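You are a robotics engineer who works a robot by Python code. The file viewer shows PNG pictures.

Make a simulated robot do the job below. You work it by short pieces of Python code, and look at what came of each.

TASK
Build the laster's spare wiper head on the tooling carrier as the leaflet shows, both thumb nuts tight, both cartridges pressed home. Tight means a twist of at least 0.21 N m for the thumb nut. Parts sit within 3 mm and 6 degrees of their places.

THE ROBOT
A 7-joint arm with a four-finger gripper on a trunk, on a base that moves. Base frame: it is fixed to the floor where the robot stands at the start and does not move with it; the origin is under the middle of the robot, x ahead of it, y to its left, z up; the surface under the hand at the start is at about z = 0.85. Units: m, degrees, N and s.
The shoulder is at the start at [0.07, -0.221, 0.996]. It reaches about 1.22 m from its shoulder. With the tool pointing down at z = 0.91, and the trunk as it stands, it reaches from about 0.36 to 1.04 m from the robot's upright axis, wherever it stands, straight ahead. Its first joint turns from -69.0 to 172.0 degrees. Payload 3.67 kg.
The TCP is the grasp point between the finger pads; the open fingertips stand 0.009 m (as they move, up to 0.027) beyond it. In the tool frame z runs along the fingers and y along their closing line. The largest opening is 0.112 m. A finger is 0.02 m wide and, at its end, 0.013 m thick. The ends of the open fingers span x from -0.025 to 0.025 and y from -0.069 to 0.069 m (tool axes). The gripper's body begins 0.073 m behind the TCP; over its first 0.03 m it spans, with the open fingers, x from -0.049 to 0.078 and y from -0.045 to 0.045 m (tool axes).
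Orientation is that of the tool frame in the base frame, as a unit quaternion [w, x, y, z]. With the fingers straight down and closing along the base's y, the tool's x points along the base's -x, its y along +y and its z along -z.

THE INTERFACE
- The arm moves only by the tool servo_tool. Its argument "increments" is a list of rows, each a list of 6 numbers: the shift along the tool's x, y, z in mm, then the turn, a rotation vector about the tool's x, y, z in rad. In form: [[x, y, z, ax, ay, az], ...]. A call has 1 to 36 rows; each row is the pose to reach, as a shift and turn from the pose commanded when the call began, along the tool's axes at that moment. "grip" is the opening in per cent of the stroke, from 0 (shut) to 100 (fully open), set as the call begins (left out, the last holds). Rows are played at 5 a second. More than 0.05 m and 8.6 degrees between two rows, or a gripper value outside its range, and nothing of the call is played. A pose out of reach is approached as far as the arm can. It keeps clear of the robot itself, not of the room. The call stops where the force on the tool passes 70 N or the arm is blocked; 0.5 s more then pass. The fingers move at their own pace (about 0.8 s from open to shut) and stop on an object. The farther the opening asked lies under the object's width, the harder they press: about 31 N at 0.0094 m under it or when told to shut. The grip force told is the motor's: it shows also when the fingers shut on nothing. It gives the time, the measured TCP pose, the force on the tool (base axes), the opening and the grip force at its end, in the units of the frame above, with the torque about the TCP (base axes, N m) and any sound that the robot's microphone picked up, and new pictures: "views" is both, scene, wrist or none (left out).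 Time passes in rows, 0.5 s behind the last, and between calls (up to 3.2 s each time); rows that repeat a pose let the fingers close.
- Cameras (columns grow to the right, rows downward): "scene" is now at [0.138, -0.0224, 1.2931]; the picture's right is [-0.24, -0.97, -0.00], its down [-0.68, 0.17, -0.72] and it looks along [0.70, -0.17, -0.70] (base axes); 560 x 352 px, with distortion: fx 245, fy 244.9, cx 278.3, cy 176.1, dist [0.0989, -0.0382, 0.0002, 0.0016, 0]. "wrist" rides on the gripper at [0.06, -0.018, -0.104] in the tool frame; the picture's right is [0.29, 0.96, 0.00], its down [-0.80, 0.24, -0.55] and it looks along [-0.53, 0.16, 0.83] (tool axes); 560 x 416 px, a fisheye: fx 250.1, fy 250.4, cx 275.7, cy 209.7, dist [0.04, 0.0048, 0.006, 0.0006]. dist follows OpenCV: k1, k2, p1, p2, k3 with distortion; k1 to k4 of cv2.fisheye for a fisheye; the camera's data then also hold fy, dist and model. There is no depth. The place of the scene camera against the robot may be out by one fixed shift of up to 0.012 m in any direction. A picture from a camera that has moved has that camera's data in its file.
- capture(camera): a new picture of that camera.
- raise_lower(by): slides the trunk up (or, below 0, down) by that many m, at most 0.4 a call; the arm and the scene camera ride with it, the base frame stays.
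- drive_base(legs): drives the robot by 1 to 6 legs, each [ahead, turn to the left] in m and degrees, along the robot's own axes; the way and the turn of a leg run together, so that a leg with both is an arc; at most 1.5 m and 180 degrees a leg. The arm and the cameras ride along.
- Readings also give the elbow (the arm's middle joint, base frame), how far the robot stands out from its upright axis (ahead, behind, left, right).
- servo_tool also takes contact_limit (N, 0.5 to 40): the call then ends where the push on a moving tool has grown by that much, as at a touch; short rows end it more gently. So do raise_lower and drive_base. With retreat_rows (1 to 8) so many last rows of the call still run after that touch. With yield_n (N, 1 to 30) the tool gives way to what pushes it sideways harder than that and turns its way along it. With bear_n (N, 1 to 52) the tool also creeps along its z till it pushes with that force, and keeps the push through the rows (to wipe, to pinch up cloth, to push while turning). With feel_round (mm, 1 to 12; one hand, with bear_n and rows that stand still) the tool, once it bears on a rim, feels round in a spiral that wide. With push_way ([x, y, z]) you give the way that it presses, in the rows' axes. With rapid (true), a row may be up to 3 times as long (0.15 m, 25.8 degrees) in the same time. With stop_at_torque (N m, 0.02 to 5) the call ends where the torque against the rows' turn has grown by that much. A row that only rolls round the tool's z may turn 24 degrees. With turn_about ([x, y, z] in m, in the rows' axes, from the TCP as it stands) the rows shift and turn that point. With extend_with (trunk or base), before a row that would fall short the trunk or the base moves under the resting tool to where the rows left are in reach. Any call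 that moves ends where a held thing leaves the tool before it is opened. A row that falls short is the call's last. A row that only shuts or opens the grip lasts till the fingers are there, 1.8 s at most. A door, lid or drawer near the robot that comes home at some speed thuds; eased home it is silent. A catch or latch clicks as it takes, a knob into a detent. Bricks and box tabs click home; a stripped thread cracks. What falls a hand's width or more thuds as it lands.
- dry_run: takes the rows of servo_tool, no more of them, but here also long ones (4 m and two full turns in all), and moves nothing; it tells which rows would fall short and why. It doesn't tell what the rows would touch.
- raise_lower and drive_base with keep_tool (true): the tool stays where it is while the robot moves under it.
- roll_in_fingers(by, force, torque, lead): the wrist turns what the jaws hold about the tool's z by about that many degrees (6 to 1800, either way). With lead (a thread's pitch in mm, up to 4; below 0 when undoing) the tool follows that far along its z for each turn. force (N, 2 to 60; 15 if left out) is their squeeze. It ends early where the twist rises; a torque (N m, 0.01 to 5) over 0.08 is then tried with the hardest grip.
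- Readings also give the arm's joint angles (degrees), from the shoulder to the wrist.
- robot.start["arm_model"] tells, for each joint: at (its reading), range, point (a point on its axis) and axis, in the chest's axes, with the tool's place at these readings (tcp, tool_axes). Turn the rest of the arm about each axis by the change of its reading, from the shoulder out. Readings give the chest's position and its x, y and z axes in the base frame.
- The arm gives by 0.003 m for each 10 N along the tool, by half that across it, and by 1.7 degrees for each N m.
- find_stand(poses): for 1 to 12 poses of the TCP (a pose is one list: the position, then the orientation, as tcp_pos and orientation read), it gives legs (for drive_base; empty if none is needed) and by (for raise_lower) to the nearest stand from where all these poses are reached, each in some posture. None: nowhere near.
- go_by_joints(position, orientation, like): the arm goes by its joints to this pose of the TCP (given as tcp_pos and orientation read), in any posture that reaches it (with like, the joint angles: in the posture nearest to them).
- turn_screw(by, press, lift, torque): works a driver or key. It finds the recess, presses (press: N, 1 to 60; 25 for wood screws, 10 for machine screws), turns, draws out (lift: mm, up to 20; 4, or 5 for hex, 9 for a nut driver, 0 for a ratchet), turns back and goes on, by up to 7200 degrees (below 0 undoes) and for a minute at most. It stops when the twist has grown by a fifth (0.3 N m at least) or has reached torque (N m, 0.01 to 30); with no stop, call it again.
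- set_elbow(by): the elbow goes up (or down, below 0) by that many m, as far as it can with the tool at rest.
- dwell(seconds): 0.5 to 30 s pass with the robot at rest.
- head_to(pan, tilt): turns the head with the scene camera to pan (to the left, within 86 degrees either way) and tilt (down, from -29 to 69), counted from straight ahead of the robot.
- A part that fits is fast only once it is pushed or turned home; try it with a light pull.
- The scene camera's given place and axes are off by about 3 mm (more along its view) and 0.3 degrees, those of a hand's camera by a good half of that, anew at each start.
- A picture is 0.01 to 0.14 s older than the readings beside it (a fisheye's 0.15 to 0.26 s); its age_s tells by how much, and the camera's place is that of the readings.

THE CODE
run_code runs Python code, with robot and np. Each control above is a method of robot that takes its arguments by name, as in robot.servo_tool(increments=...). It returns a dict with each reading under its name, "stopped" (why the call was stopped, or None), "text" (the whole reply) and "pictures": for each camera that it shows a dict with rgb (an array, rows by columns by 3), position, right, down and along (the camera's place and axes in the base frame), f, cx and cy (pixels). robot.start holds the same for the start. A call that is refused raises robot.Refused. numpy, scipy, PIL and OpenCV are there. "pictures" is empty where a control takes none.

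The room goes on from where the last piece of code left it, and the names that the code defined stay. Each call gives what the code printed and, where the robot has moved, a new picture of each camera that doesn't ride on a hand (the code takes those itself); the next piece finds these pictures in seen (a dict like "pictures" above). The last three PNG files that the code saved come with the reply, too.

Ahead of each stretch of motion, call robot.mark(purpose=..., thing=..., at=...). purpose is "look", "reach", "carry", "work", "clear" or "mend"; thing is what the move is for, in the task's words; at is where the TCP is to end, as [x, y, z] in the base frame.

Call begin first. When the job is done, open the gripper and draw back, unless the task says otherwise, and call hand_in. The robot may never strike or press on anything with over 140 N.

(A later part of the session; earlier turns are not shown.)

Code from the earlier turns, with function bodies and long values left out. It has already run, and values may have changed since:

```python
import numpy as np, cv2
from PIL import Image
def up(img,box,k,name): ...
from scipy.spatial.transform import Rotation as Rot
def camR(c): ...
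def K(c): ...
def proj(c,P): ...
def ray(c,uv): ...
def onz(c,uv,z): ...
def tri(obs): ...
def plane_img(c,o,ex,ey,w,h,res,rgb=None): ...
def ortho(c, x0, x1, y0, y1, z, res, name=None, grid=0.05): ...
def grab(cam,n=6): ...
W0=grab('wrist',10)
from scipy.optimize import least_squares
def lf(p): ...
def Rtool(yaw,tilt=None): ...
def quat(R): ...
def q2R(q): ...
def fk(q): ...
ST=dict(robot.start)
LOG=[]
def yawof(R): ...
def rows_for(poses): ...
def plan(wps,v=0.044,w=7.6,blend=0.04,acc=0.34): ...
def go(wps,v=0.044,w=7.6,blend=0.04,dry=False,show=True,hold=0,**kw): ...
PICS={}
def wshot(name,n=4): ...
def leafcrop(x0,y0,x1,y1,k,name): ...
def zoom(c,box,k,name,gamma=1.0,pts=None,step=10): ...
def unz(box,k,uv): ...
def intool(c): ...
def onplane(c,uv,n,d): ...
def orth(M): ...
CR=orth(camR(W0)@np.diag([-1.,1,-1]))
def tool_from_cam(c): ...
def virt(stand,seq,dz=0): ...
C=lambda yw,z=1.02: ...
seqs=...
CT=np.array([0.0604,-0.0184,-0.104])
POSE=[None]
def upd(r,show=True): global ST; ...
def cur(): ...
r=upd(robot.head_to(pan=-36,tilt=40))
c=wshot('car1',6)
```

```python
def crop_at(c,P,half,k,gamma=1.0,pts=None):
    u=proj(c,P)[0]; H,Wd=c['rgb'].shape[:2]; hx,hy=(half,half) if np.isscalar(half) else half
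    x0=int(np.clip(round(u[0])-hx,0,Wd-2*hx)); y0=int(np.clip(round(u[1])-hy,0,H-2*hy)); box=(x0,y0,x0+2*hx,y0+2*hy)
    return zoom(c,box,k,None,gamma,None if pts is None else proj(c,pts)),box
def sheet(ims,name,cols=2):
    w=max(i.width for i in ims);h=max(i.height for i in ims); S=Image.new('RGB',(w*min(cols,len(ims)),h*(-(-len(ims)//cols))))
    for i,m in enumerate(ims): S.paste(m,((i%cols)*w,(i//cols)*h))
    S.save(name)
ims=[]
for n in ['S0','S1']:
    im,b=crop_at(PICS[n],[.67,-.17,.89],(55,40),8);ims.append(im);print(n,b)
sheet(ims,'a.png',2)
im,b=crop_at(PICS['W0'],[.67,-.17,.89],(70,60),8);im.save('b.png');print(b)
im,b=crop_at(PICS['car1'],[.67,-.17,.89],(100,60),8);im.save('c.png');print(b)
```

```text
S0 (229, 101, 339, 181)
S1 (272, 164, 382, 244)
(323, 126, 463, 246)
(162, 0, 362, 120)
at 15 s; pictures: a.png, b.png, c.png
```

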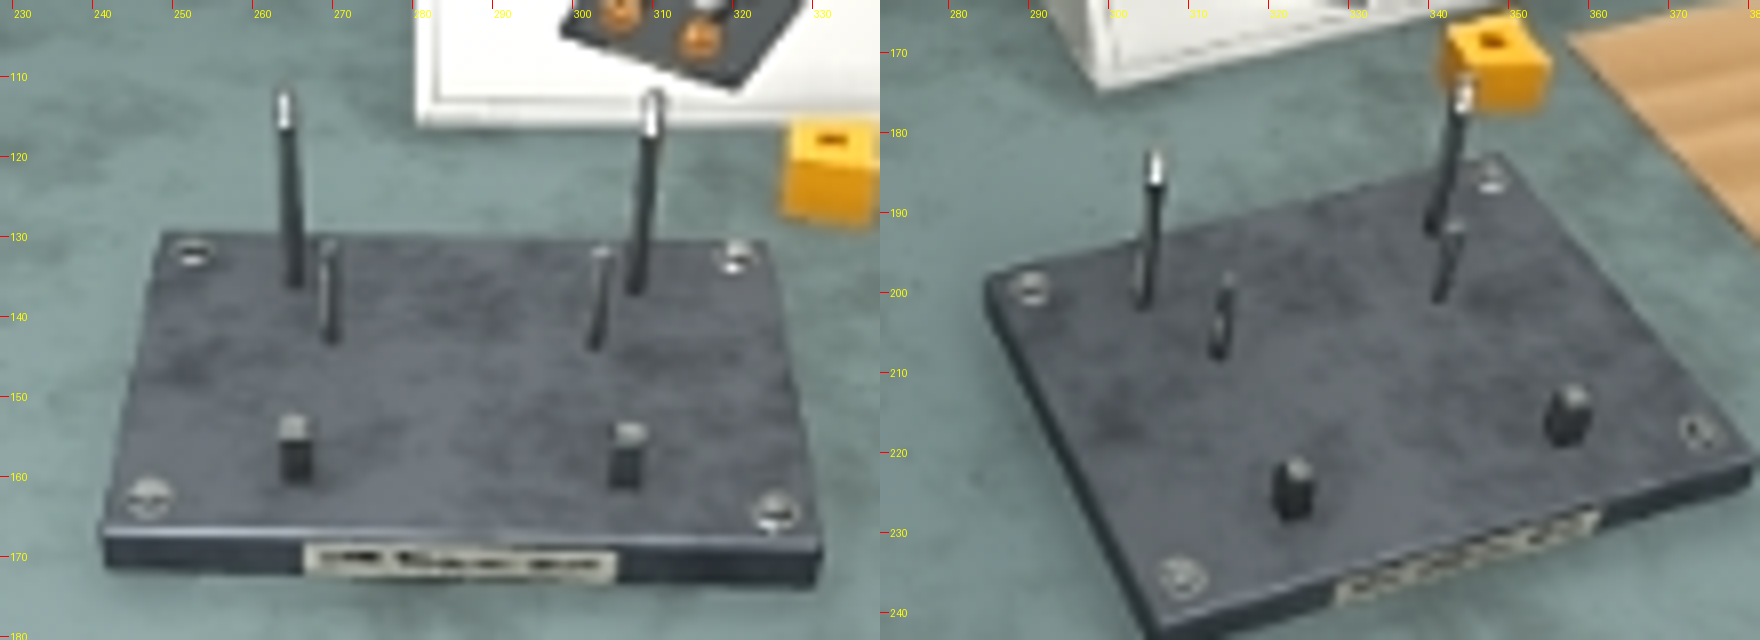

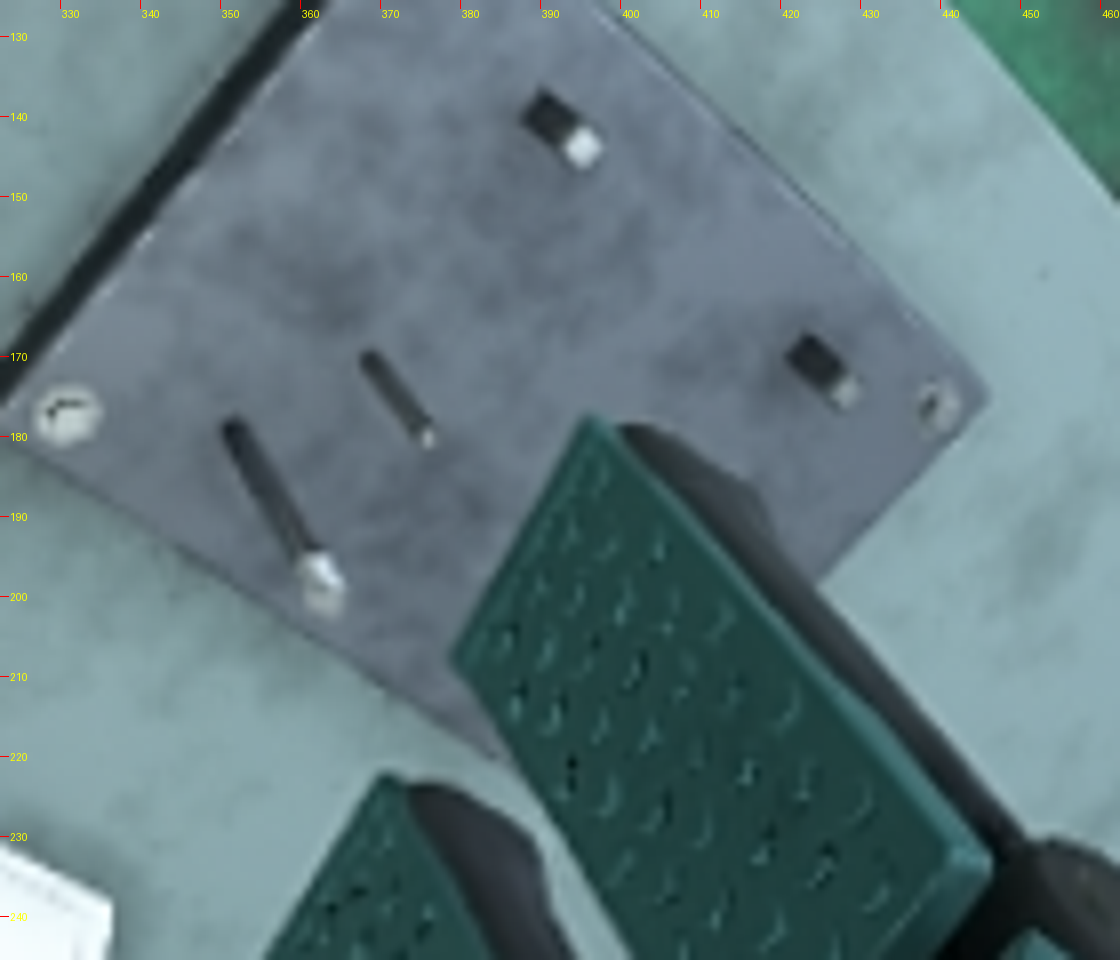

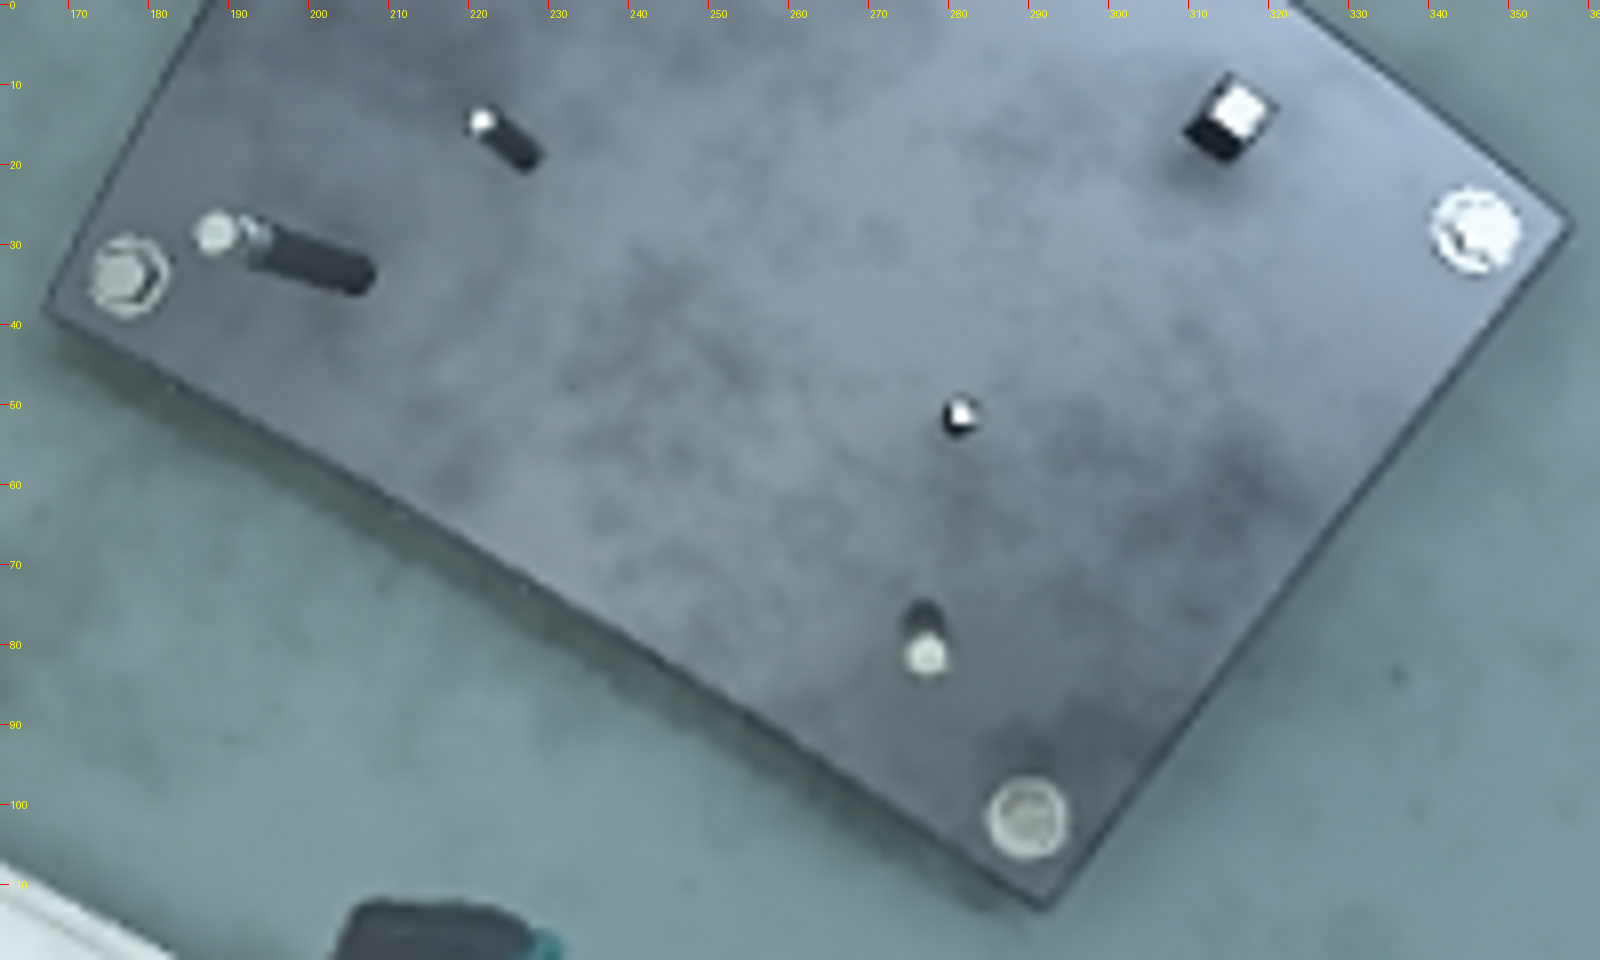

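```python
OBS={}
def add(pic,box,k,d,off=(0,0)):
    for n,uv in d.items(): OBS.setdefault(n,{})[pic]=unz(box,k,np.array(uv)-np.array(off))
add('S0',(229,101),8,dict(studL=(283,91),studR=(654,93),dowL=(328,245),dowR=(603,251),pegL=(293,422),pegR=(631,429),cBL=(162,232),cBR=(766,241),cFL=(101,528),cFR=(823,545)))
add('S1',(272,164),8,dict(studL=(1157,149),studR=(1467,77),dowL=(1229,278),dowR=(1455,226),pegL=(1297,467),pegR=(1574,393),cBL=(984,279),cBR=(1497,153),cFL=(1161,635),cFR=(1756,459)),(880,0))
add('W0',(323,126),8,dict(studR=(327,597),dowR=(427,437),pegL=(845,392),pegR=(583,148),cFL=(990,397)))
add('car1',(162,0),8,dict(studL=(926,655),studR=(216,232),dowL=(961,414),dowR=(482,120),pegL=(1238,111),cBL=(1045,912),cBR=(43,311),cFL=(1574,226)))
for n,o_ in OBS.items():
    p,e=tri([(PICS[k],uv) for k,uv in o_.items()]); print(n,p,[x.tolist() for x in e])
for uv in [(580/3-.5,503/3-.5),(651/3-.5,478/3-.5)]: print(onz(PICS['S1'],uv,.875))
```

```text
studL [ 0.7261 -0.1297  0.9541] [[0.2, -0.1], [-0.2, 0.1], [0.1, -0.1]]
studR [ 0.6919 -0.2499  0.9536] [[0.4, 0.5], [-0.1, 0.5], [0.3, 1.9], [-0.7, -0.9]]
dowL [ 0.6891 -0.1359  0.9163] [[0.2, -0.1], [-0.2, 0.1], [0.1, -0.2]]
dowR [ 0.6636 -0.2248  0.9143] [[-0.0, 0.4], [0.1, 0.1], [0.0, 1.0], [-0.4, -0.5]]
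pegL [ 0.6218 -0.1099  0.8959] [[0.6, 0.4], [-0.2, 0.4], [0.3, 1.3], [-0.2, -0.6]]
pegR [ 0.5922 -0.2126  0.8968] [[0.2, 0.2], [0.2, 0.2], [0.1, 0.7]]
cBL [ 0.7725 -0.089   0.8742] [[0.1, 0.2], [0.0, -0.2], [0.3, 0.2]]
cBR [ 0.7109 -0.3067  0.8751] [[-0.2, -0.0], [0.1, 0.1], [-0.3, -0.0]]
cFL [ 0.6112 -0.0434  0.8716] [[0.3, 1.1], [-0.4, -0.7], [0.3, 0.8], [-0.0, -0.8]]
cFR [ 0.5496 -0.2625  0.8729] [[-0.2, 0.3], [0.1, -0.3]]
[1.0858 0.0913 0.875 ]
[1.0862 0.0013 0.875 ]
at 15 s; pictures: none, as the robot has not moved
```

```python
robot.mark(purpose='reach',thing='toe band (black U part)',at=[1.09,0.046,0.95])
go([([0.69,-0.145,1.015],Rtool(74))],grip=100)
c=wshot('car2',6)
zoom(c,(100,0,460,300),4,'a.png')
```

```text
time: 18.3 | tcp_pos: [0.6901, -0.1457, 1.0148] | ft_force: [0.6, 0.2, 0.7] | torque: [0.0, -0.01, 0.0] | grip_width: 0.1119 | grip_force: 0.1 | joint angles: [169.6, 9.9, -26.7, 132.0, -6.7, -34.6, -94.9] | P [ 0.6881 -0.1459  1.0134] yaw 73.81 zaxis [-0.0027  0.0045 -1.    ]
at 18 s; pictures: scene, a.png
```

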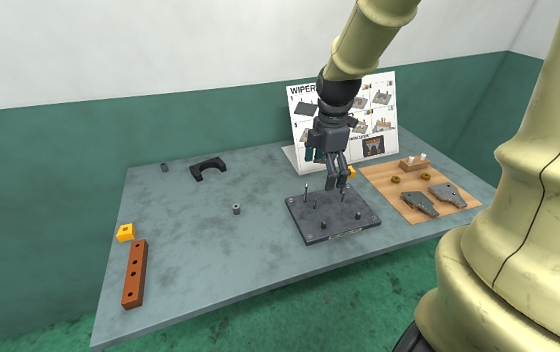

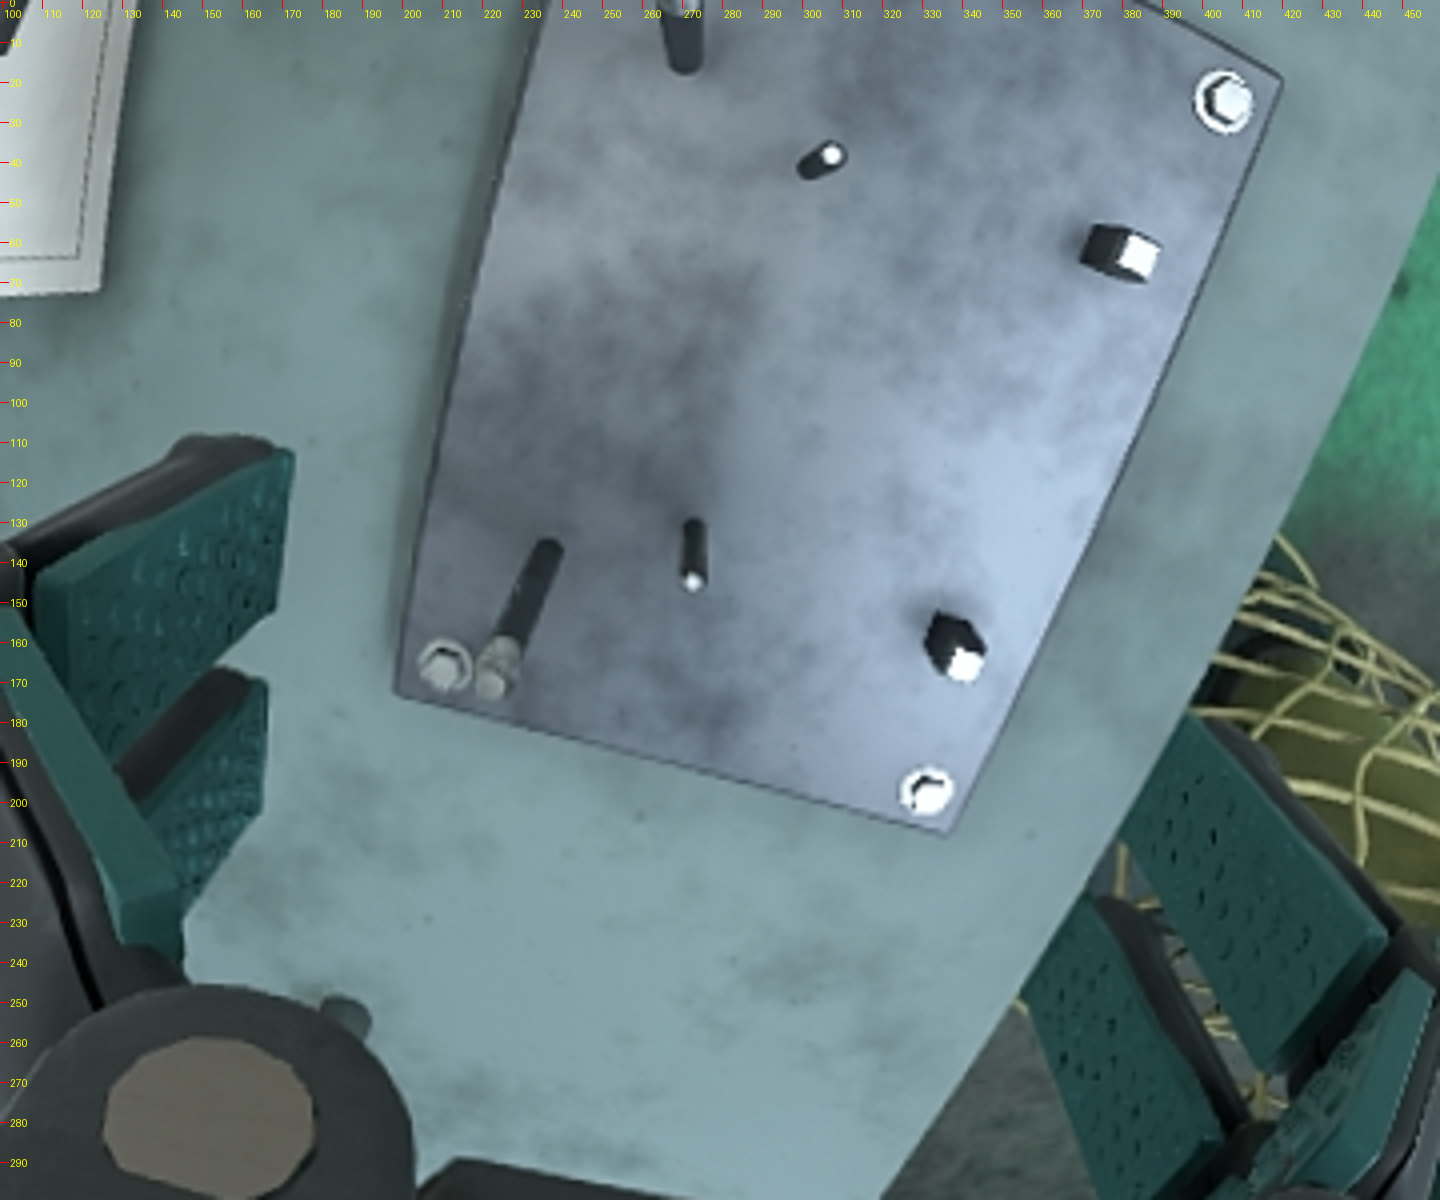

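```python
go([([1.082,0.046,0.965],Rtool(89))],grip=55)
c=wshot('band1',8)
zoom(c,(180,0,400,200),6,'a.png',0.55)
c=PICS['car2']
ims=[];bx={}
for n,uv in dict(dowR=(307,38),pegR=(383,63),cFR=(415,22),studL=(215,168),dowL=(273,143),pegL=(340,163),cFL=(333,202),cBL=(200,170)).items():
    b=(uv[0]-15,uv[1]-15,uv[0]+15,uv[1]+15);bx[n]=b;ims.append(zoom(c,b,14,None,step=5))
sheet(ims,'b.png',4);print(bx)
```

```text
time: 21.3 | tcp_pos: [1.084, 0.0494, 0.9645] | ft_force: [-1.1, -0.5, -0.4] | torque: [0.06, -0.03, -0.02] | grip_width: 0.0616 | grip_force: 0.0 | joint angles: [134.2, 2.0, -1.8, 81.8, -0.6, -52.3, -89.9] | P [1.0818 0.0493 0.9652] yaw 89.04 zaxis [-0.0012 -0.0075 -1.    ]
{'dowR': (292, 23, 322, 53), 'pegR': (368, 48, 398, 78), 'cFR': (400, 7, 430, 37), 'studL': (200, 153, 230, 183), 'dowL': (258, 128, 288, 158), 'pegL': (325, 148, 355, 178), 'cFL': (318, 187, 348, 217), 'cBL': (185, 155, 215, 185)}
at 21 s; pictures: scene, a.png, b.png
```

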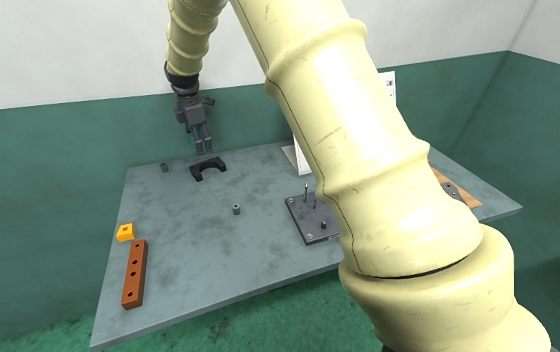

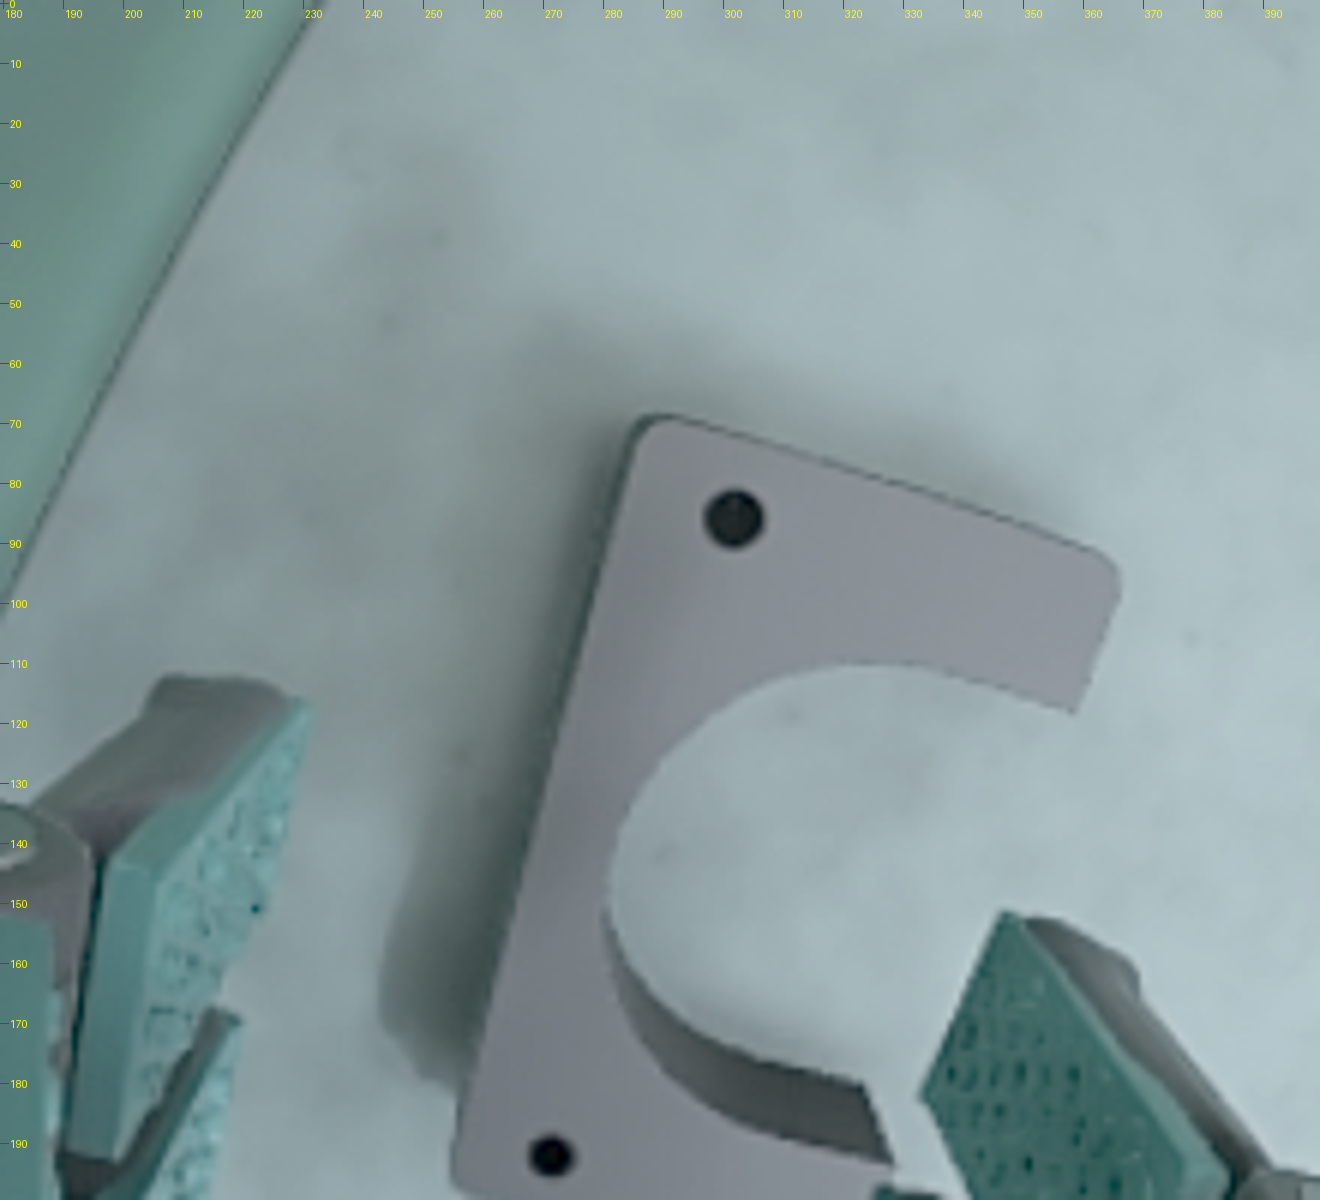

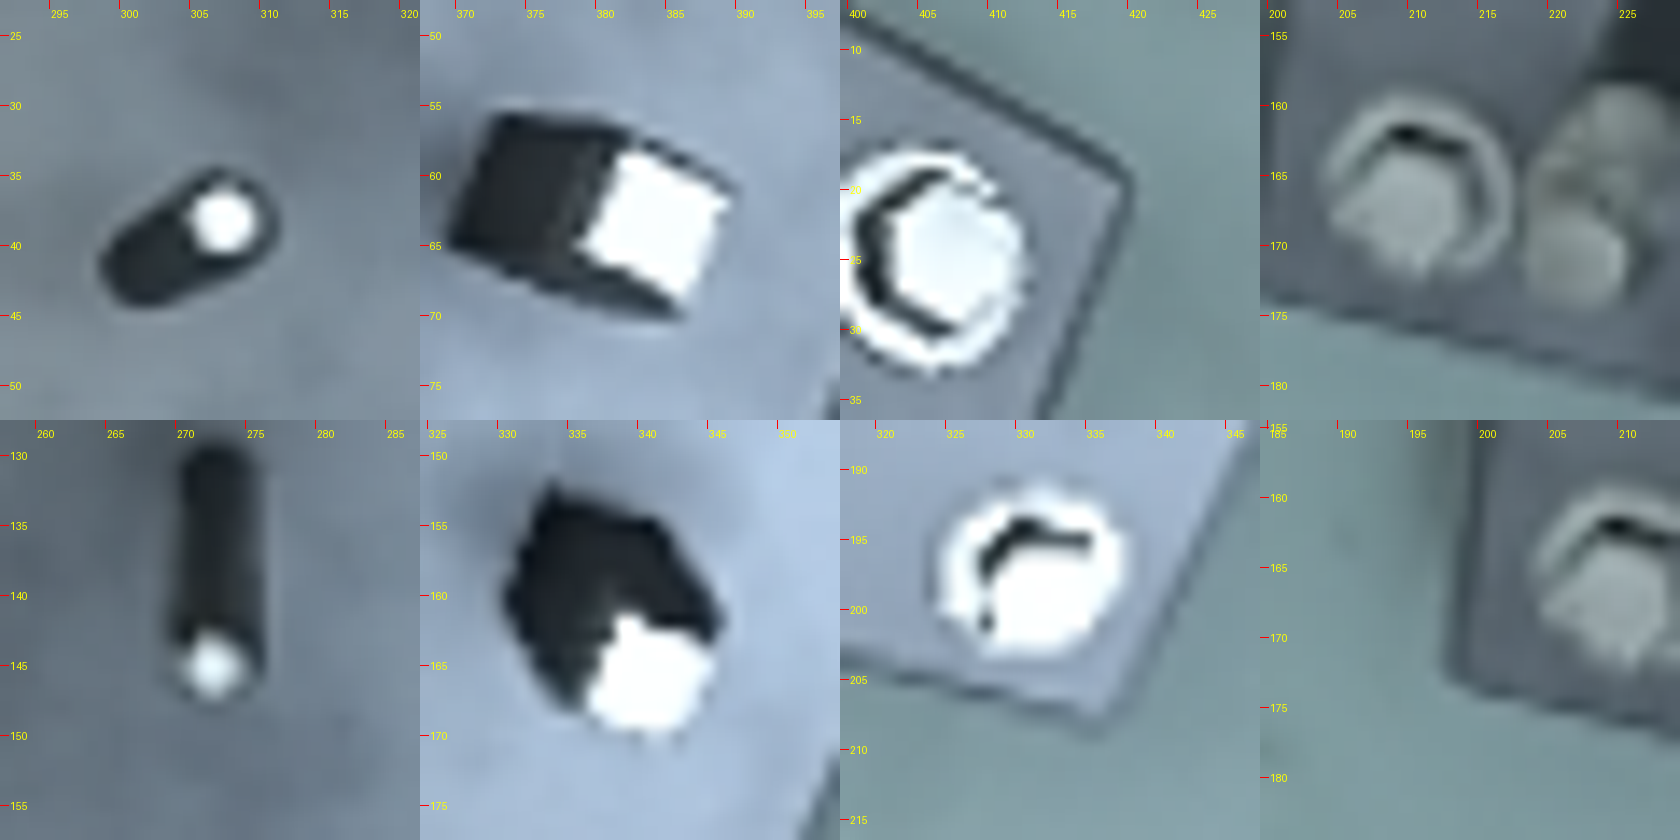

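```python
def addpx(pic,d):
    for n,uv in d.items(): OBS.setdefault(n,{})[pic]=np.array(uv,float)
for i,(n,uv) in enumerate(dict(dowR=(224,221),pegR=(654,224),cFR=(1135,178),studL=(1576,260),dowL=(212,667),pegL=(651,677),cFL=(1103,738),cBL=(1441,680)).items()):
    add('car2',bx[n],14,{n:uv},((i%4)*420,(i//4)*420))
def blob(c,uv,r,dark=True,ch=None):
    g=c['rgb'].astype(float).mean(2) if ch is None else c['rgb'][...,ch].astype(float)
    k=8;x0=int(uv[0])-r;y0=int(uv[1])-r; s=cv2.resize(g[y0:y0+2*r+1,x0:x0+2*r+1],None,fx=k,fy=k,interpolation=cv2.INTER_CUBIC)
    if not dark: s=-s
    ci=(int((uv[1]-y0+.5)*k),int((uv[0]-x0+.5)*k)); lo=np.median(s[ci[0]-k:ci[0]+k,ci[1]-k:ci[1]+k]); hi=np.median(np.r_[s[0],s[-1],s[:,0],s[:,-1]])
    n,l=cv2.connectedComponents((s<(lo+hi)/2).astype(np.uint8)); m=(l==l[ci]).astype(np.uint8)
    ct=max(cv2.findContours(m,cv2.RETR_EXTERNAL,cv2.CHAIN_APPROX_NONE)[0],key=len); M=cv2.moments(ct)
    return np.array([(M['m10']/M['m00']+.5)/k-.5+x0,(M['m01']/M['m00']+.5)/k-.5+y0]),(ct[:,0]+.5)/k-.5+[x0,y0]
c=PICS['band1'];hR,ctR=blob(c,(302,86),9);hL,ctL=blob(c,(271,192),7);print(hR,hL)
addpx('band1',dict(bandR=hR,bandL=hL))
d=np.array([l['pose'][1].T@(np.array(l['tcp_pos'])-l['pose'][0]) for l in LOG if 'pose' in l]);print(d,d.mean(0))
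def corr(c,p):
    d=dict(c);M=orth(camR(c)); M2=Rot.from_rotvec(p[3:6],degrees=True).as_matrix().T@M
    d['position']=c['position']+M.T@p[:3]/1000; d['right'],d['down'],d['along']=M2; return d
def carpts(q):
    x,y,z,a,W_,D_,su,sv,sh,du,dv,dh,pu,pv,ph=q
    U=np.array([np.sin(np.radians(a)),-np.cos(np.radians(a)),0]);V=np.array([np.cos(np.radians(a)),np.sin(np.radians(a)),0])
    f=lambda u,v,h:(np.array([x,y,z+h])+u*U+v*V)/1000
    return dict(cBL=f(-W_,D_,0),cBR=f(W_,D_,0),cFL=f(-W_,-D_,0),cFR=f(W_,-D_,0),studL=f(-su,sv,sh),studR=f(su,sv,sh),dowL=f(-du,dv,dh),dowR=f(du,dv,dh),pegL=f(-pu,pv,ph),pegR=f(pu,pv,ph))
TC=dict(W0);TC['position']=CT.copy();TC['right'],TC['down'],TC['along']=CR
FING=[(unz((60,90),4,[(1346,352),(1278,472),(1244,532),(1180,634),(456,92),(438,250),(428,321)]),[.025,.005,-.005,-.025,.025,.005,-.005],[1,1,1,1,-1,-1,-1]),
      (unz((150,90),5,[(985,309),(913,463),(882,538),(816,667),(413,137),(378,315),(353,396)]),[.025,.005,-.005,-.025,.025,.005,-.005],[1,1,1,1,-1,-1,-1])]
def bundle(verbose=True,fing=True):
    global HE,SE,CQ,CP,FP,PN
    base=list(carpts(np.ones(15)).keys())+['bandL','bandR']
    free=[n for n in OBS if n not in base and len(OBS[n])>1]; pics=sorted({k for n in OBS for k in OBS[n]})
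    x0=np.r_[np.zeros(12),[661,-175,873,-15.9,113,84,62,50,81,46,16,42,53,-56,23],[1086,46,875,0],[59,8,32,22,24.5,5.3],np.zeros(6*len(pics)),np.ravel([tri([(PICS[k],uv) for k,uv in OBS[n].items()])[0]*1000 for n in free])]
    def res(x,out=False):
        P=carpts(x[12:27]); b=x[27:31]; U=np.array([np.sin(np.radians(b[3])),-np.cos(np.radians(b[3])),0]); P['bandL']=(b[:3]-U*x[21])/1000;P['bandR']=(b[:3]+U*x[21])/1000
        pn=x[37:37+6*len(pics)].reshape(-1,6); fp=x[37+6*len(pics):].reshape(-1,3)
        for n,p in zip(free,fp): P[n]=p/1000
        r=[x[:3]/2,x[3:6]/.2,x[6:9]/6,x[9:12]/.35,(pn/[.15,.15,.15,.03,.03,.03]).ravel()];E={}
        for k,e in zip(pics,pn):
            ns=[n for n in P if n in OBS and k in OBS[n]]
            if not ns: continue
            cc=corr(PICS[k],(x[:6] if PICS[k]['model']=='fisheye' else x[6:12])+e)
            er=proj(cc,[P[n] for n in ns])-[OBS[n][k] for n in ns]; r.append(er.ravel()/.3);E[k]=dict(zip(ns,er.round(1).tolist()))
        if fing:
            tc=corr(TC,x[:6])
            for i,(uv,xs,ys) in enumerate(FING):
                xs=np.sign(xs)*np.where(np.abs(xs)>.01,x[35],x[36])/1000
                er=proj(tc,np.c_[xs,np.array(ys)*x[31+2*i]/1000,np.ones(7)*x[32+2*i]/1000])-uv; r.append(er.ravel()/.6);E['f%d'%i]=er.round(1).tolist()
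            r.append([(x[32]-8.5)/1.,(x[35]-24.7)/.5])
        return (P,E) if out else np.concatenate(r)
    s=least_squares(res,x0,loss='soft_l1',f_scale=2);x=s.x; sd=np.sqrt(np.diag(np.linalg.pinv(s.jac.T@s.jac)))
    HE=x[:6];SE=x[6:12];CQ=x[12:27];CP,E=res(x,True)
    print('HE',HE,sd[:6],'\nSE',SE,'\nCQ',CQ.round(2),'\n sd',sd[12:27].round(2),'\nband',x[27:31],'fing',x[31:37])
    if verbose:
        for k in E: print(k,E[k])
def C_(n):
    c=PICS[n] if isinstance(n,str) else n
    return corr(c,HE if c['model']=='fisheye' else SE)
bundle(False,False);bundle()
```

```text
[301.8675  86.0458] [271.4518 192.2613]
[[-0.0008  0.0001  0.0011]
 [-0.0006 -0.001   0.0002]
 [-0.0006 -0.001   0.0003]
 [-0.0008 -0.0019 -0.0014]
 [-0.0001 -0.0022  0.0007]] [-0.0006 -0.0012  0.0002]
code19:50: RuntimeWarning: invalid value encountered in sqrt
  s=least_squares(res,x0,loss='soft_l1',f_scale=2);x=s.x; sd=np.sqrt(np.diag(np.linalg.pinv(s.jac.T@s.jac)))
HE [-0.7778  1.1228  0.5091 -0.1391 -0.1066  0.1103] [0.6536 1.2245 1.669  0.1108 0.0913 0.0872] 
SE [-4.164   1.3769  4.5261  0.0206  0.2876  0.248 ] 
CQ [ 663.45 -176.13  869.86  -16.07  114.24   84.25   62.53   49.92   80.67   46.13   15.8    42.1    53.06  -56.32   23.41] 
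 sd [0.42 0.37 2.13 0.09 0.3  0.24 0.24 0.28 0.62 0.18 0.24 0.6  0.2  0.28 0.55] 
band [1074.9099   48.5877  879.9284    1.5008] fing [64.693  10.4223 31.9875 19.49   23.831   7.5951]
HE [-0.678   0.7243  1.4942 -0.1014 -0.1024  0.1021] [0.2247 0.5607 1.11   0.0986 0.074  0.0613] 
SE [-4.1592  2.1206  4.945   0.0054  0.2827  0.2433] 
CQ [ 663.35 -176.05  868.71  -16.07  114.28   84.27   62.55   49.94   80.73   46.14   15.81   42.13   53.07  -56.32   23.44] 
 sd [0.31 0.35 1.31 0.08 0.29 0.24 0.23 0.27 0.61 0.17 0.23 0.59 0.19 0.27 0.55] 
band [1074.7717   48.6526  878.7658    1.5056] fing [57.8116  8.2379 31.7549 24.0469 25.4047  5.179 ]
S0 {'cBL': [-0.1, 0.1], 'cBR': [0.2, 0.1], 'cFL': [0.0, 0.4], 'cFR': [0.1, 0.1], 'studL': [-0.1, -0.3], 'studR': [0.2, 0.1], 'dowL': [0.1, 0.0], 'dowR': [-0.1, -0.2], 'pegL': [0.4, 0.1], 'pegR': [-0.2, -0.1]}
S1 {'cBL': [-0.1, -0.2], 'cBR': [0.3, 0.1], 'cFL': [-0.3, -1.1], 'cFR': [0.4, -0.4], 'studL': [-0.3, 0.1], 'studR': [-0.2, 0.2], 'dowL': [-0.2, 0.3], 'dowR': [0.1, -0.3], 'pegL': [-0.1, 0.2], 'pegR': [-0.1, 0.1]}
W0 {'cFL': [0.1, 0.1], 'studR': [0.0, 0.4], 'dowR': [-0.1, -0.1], 'pegL': [0.1, 0.2], 'pegR': [-0.0, -0.1]}
band1 {'bandL': [-0.0, 0.0], 'bandR': [-0.0, 0.0]}
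car1 {'cBL': [-0.2, 0.2], 'cBR': [-0.2, -0.0], 'cFL': [-0.2, -0.2], 'studL': [0.2, 0.0], 'studR': [0.2, -0.3], 'dowL': [0.0, 0.0], 'dowR': [0.1, 0.0], 'pegL': [-0.1, -0.2]}
car2 {'cBL': [0.1, 0.1], 'cFL': [0.3, -0.5], 'cFR': [-0.1, 0.1], 'studL': [-0.1, -0.1], 'dowL': [0.1, 0.0], 'dowR': [-0.1, 0.0], 'pegL': [-0.3, 0.2], 'pegR': [0.1, 0.1]}
f0 [[0.0, 0.0], [-0.3, 0.6], [-0.3, -0.1], [0.2, -0.5], [-0.2, -0.2], [-0.4, -0.3], [0.5, 0.3]]
f1 [[-0.2, -0.1], [0.3, 0.1], [-0.3, -0.2], [0.7, -0.0], [0.3, 0.2], [-0.8, -0.1], [0.7, 0.3]]
at 21 s; pictures: none, as the robot has not moved
```

```python
CT=np.array([0.0604,-0.018,-0.104]);TC['position']=CT.copy();bundle(False)
POSE[0]=tool_from_cam(PICS['band1'])
c=C_('band1');zb=CP['bandL'][2]
ortho(c,1.01,1.11,-0.025,0.125,zb,0.0001,'a.png',0.01)
for ct in (ctR,ctL):
    p=onz(c,ct,zb);print(p.mean(0),2*np.linalg.norm(p-p.mean(0),axis=1).mean())
print(CP)
```

```text
HE [-1.1501  0.5573  1.6296 -0.1336 -0.0642  0.1305] [0.2231 0.5633 1.1169 0.0994 0.0735 0.0616] 
SE [-4.2236  1.9061  5.3414 -0.0004  0.2825  0.2535] 
CQ [ 663.57 -176.06  868.69  -16.08  114.23   84.23   62.52   49.98   80.66   46.11   15.85   42.09   53.05  -56.28   23.41] 
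 sd [0.31 0.35 1.32 0.08 0.29 0.24 0.24 0.27 0.61 0.17 0.23 0.59 0.19 0.27 0.54] 
band [1075.0817   48.7452  878.7283    1.5051] fing [57.7021  8.1866 31.6938 23.9485 25.3684  5.1706]
[1.0763 0.0026 0.8787] 0.0074738905181488124
[1.0739 0.0948 0.8787] 0.006951916369784037
{'cBL': array([ 0.7761, -0.0896,  0.8687]), 'cBR': array([ 0.7129, -0.3091,  0.8687]), 'cFL': array([ 0.6143, -0.043 ,  0.8687]), 'cFR': array([ 0.551 , -0.2625,  0.8687]), 'studL': array([ 0.7289, -0.1298,  0.9494]), 'studR': array([ 0.6943, -0.25  ,  0.9494]), 'dowL': array([ 0.6916, -0.1361,  0.9108]), 'dowR': array([ 0.666 , -0.2248,  0.9108]), 'pegL': array([ 0.6242, -0.1095,  0.8921]), 'pegR': array([ 0.5948, -0.2114,  0.8921]), 'bandL': array([1.0739, 0.0948, 0.8787]), 'bandR': array([1.0763, 0.0026, 0.8787])}
at 21 s; pictures: a.png
```

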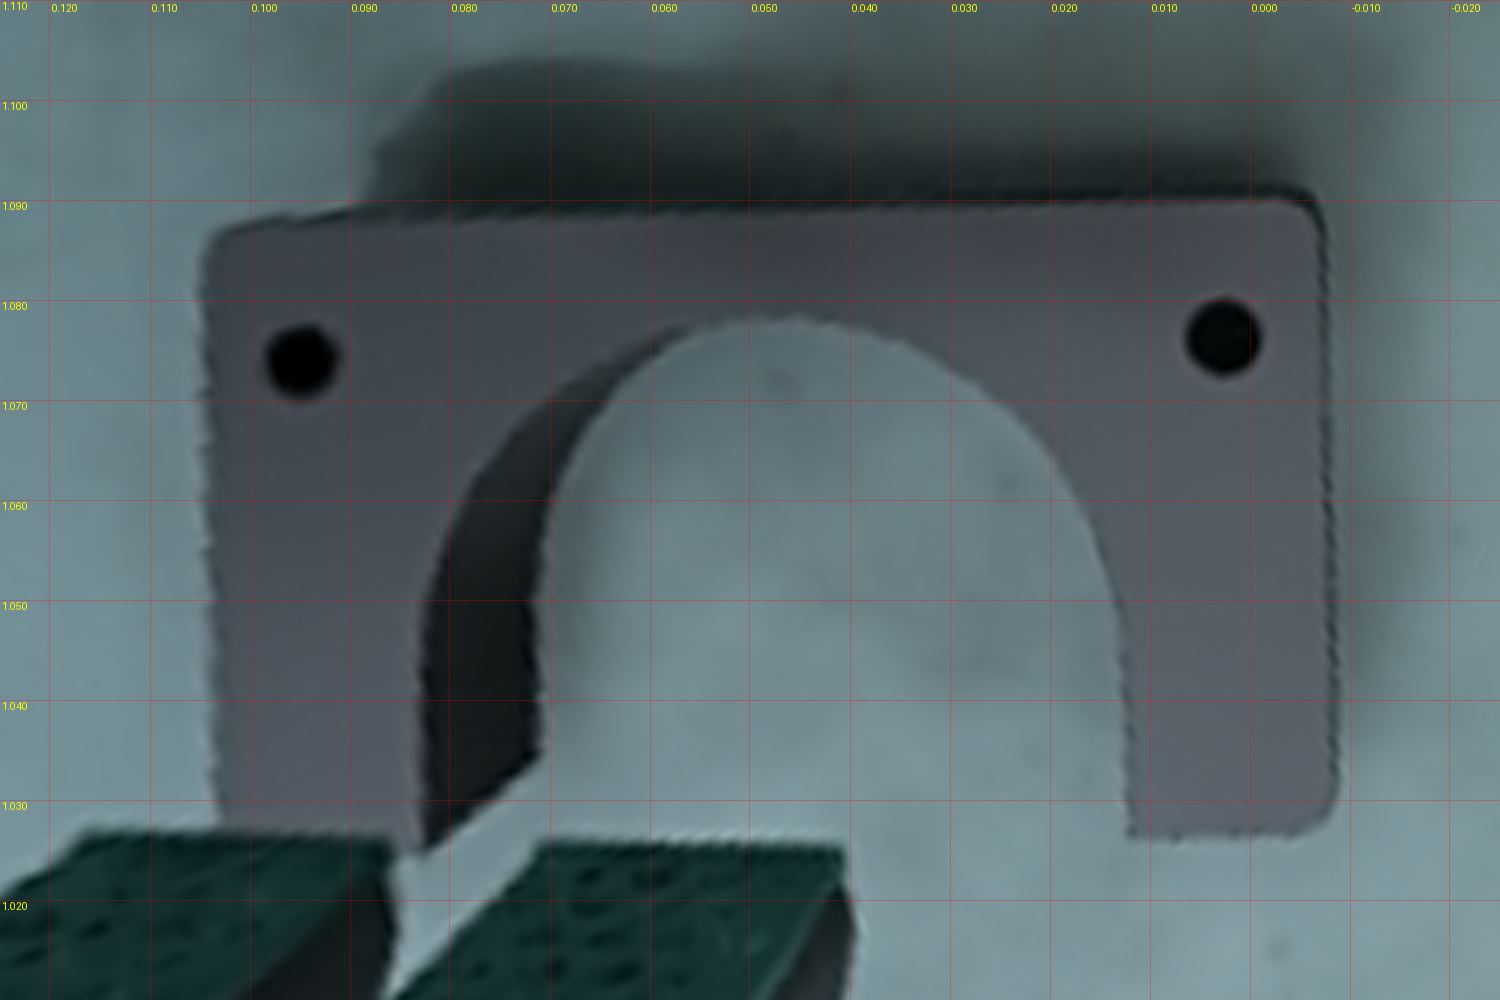

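```python
g=np.array([1.0782,0.0488,0.884])
robot.mark(purpose='reach',thing='toe band (black U part)',at=list(g))
go([(g+[0,0,0.04],Rtool(91.5)),(g,None)],v=0.025,grip=42)
c=wshot('band2',4);zoom(c,(170,40,430,310),4,'a.png',0.55,pts=proj(C_(c),[CP['bandL'],CP['bandR']]))
```

```text
time: 22.9 | tcp_pos: [1.076, 0.0485, 0.9012] | ft_force: [-9.4, -1.2, 36.0] | torque: [-0.01, 1.23, 0.09] | grip_width: 0.0499 | grip_force: 8.3 | joint angles: [129.5, 2.8, -1.2, 82.1, -1.0, -48.9, -92.5] | P [1.0757 0.0487 0.9019] yaw 91.74 zaxis [-0.0253  0.0023 -0.9997]
at 23 s; pictures: scene, a.png
```

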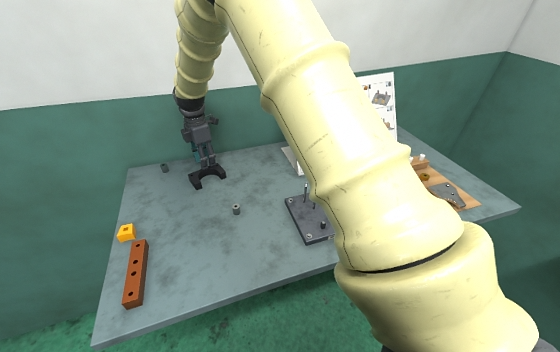

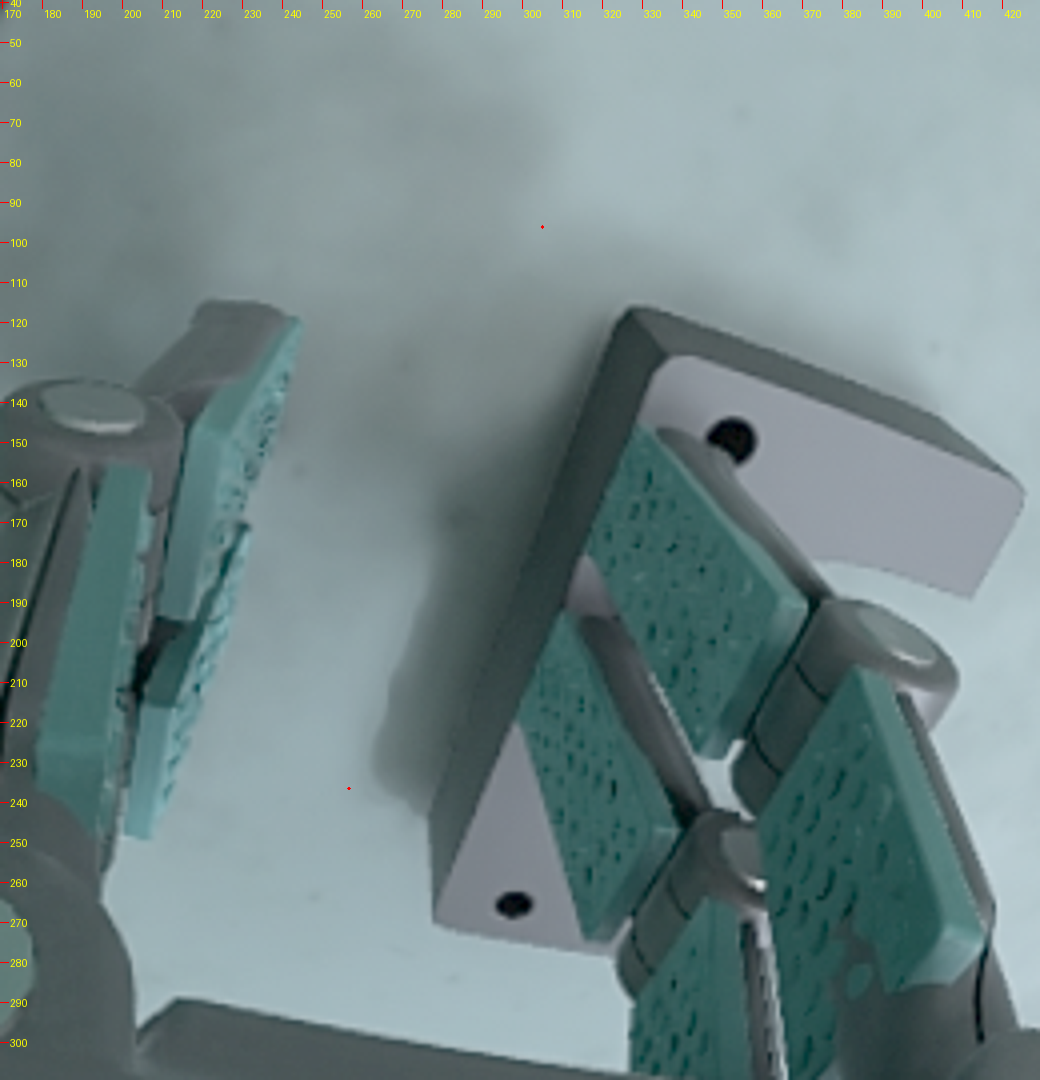

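```python
print(ST['stopped'])
c=C_('band2');a=onz(c,(352.5,149.5),zb);b=onz(c,blob(c,(298,265.5),7)[0],zb);print(a,b,np.linalg.norm(a-b))
def band_grasp(a,b):
    U=(a-b)/np.linalg.norm(a-b);V=np.array([-U[1],U[0],0]); return (a+b)/2+V*0.0032,np.degrees(np.arctan2(V[1],V[0]))+90
g,yw=band_grasp(a,b);print(g,yw)
robot.mark(purpose='mend',thing='toe band (black U part)',at=[g[0],g[1],0.925])
p,R=cur()
go([(p+[0,0,0.036],R),([g[0]-0.002,g[1],p[2]+0.04],Rot.from_euler('z',yw-yawof(R),degrees=True).as_matrix()@R)],v=0.025,blend=0.008)
c=wshot('band3',4);zoom(c,(170,40,430,310),4,'a.png',0.55,pts=proj(C_(c),[a,b]))
```

```text
None
[1.0413 0.0203 0.8787] [1.0372 0.113  0.8787] 0.0928543499165304
[1.0424 0.0668 0.8787] 92.5121803737478
time: 24.5 | tcp_pos: [1.0431, 0.0667, 0.9243] | ft_force: [1.1, -0.2, -0.1] | torque: [0.01, -0.03, -0.03] | grip_width: 0.0466 | grip_force: 0.0 | joint angles: [135.2, 2.0, -0.3, 90.2, -1.4, -44.6, -91.4] | P [1.0413 0.0666 0.9236] yaw 92.13 zaxis [ 0.0057  0.0045 -1.    ]
at 25 s; pictures: scene, a.png
```

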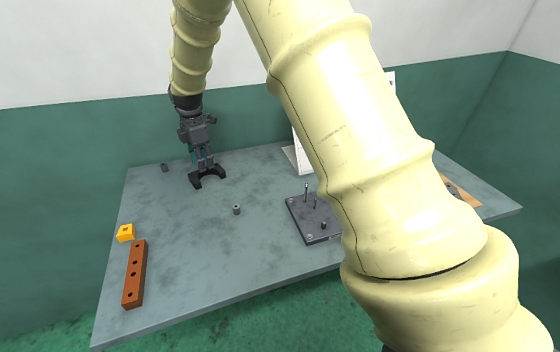

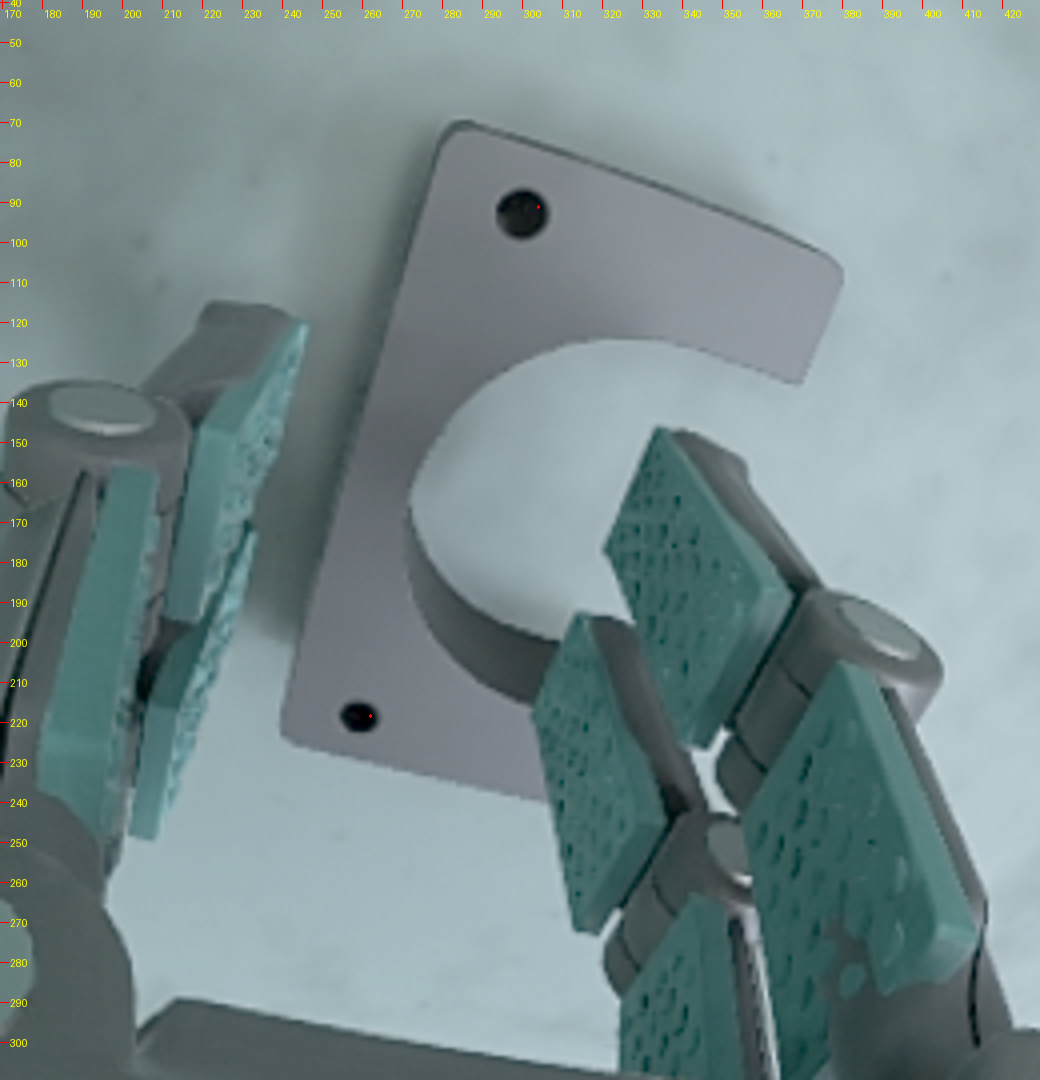

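```python
c=C_('band3');a=onz(c,blob(c,(300,93),11)[0],zb);b=onz(c,blob(c,(259.5,218.5),8)[0],zb);print(a,b,np.linalg.norm(a-b))
g,yw=band_grasp(a,b);g[2]=0.884;print(g,yw)
robot.mark(purpose='reach',thing='toe band (black U part)',at=list(g))
r=go([(g,Rtool(yw))],v=0.02,contact_limit=8)
c=wshot('band4',2);c=C_(c);u=proj(c,[a,b]);e=blob(c,u[0],14)[0]-u[0];print(e)
def grip(pct,n=1,**kw): return upd(robot.servo_tool(increments=[[0]*6]*n,grip=pct,**kw))
if not r['stopped'] and np.abs(e).max()<4: grip(0)
c=wshot('band5',4);zoom(c,(170,40,430,310),4,'a.png',0.55,pts=proj(C_(c),[a,b]))
```

```text
[1.0431 0.0221 0.8787] [1.039  0.1139 0.8787] 0.091932694974856
[1.0442 0.0681 0.884 ] 92.53549054001924
time: 26.6 | tcp_pos: [1.0464, 0.0679, 0.8855] | ft_force: [-0.3, -0.3, 0.4] | torque: [-0.03, 0.01, 0.02] | grip_width: 0.0466 | grip_force: 0.0 | joint angles: [131.8, 1.8, 0.0, 89.3, -2.0, -42.6, -91.2] | P [1.0453 0.0676 0.8851] yaw 92.74 zaxis [-0.0012 -0.0032 -1.    ]
[ 1.0548 -4.0118]
at 27 s; pictures: scene, a.png
```

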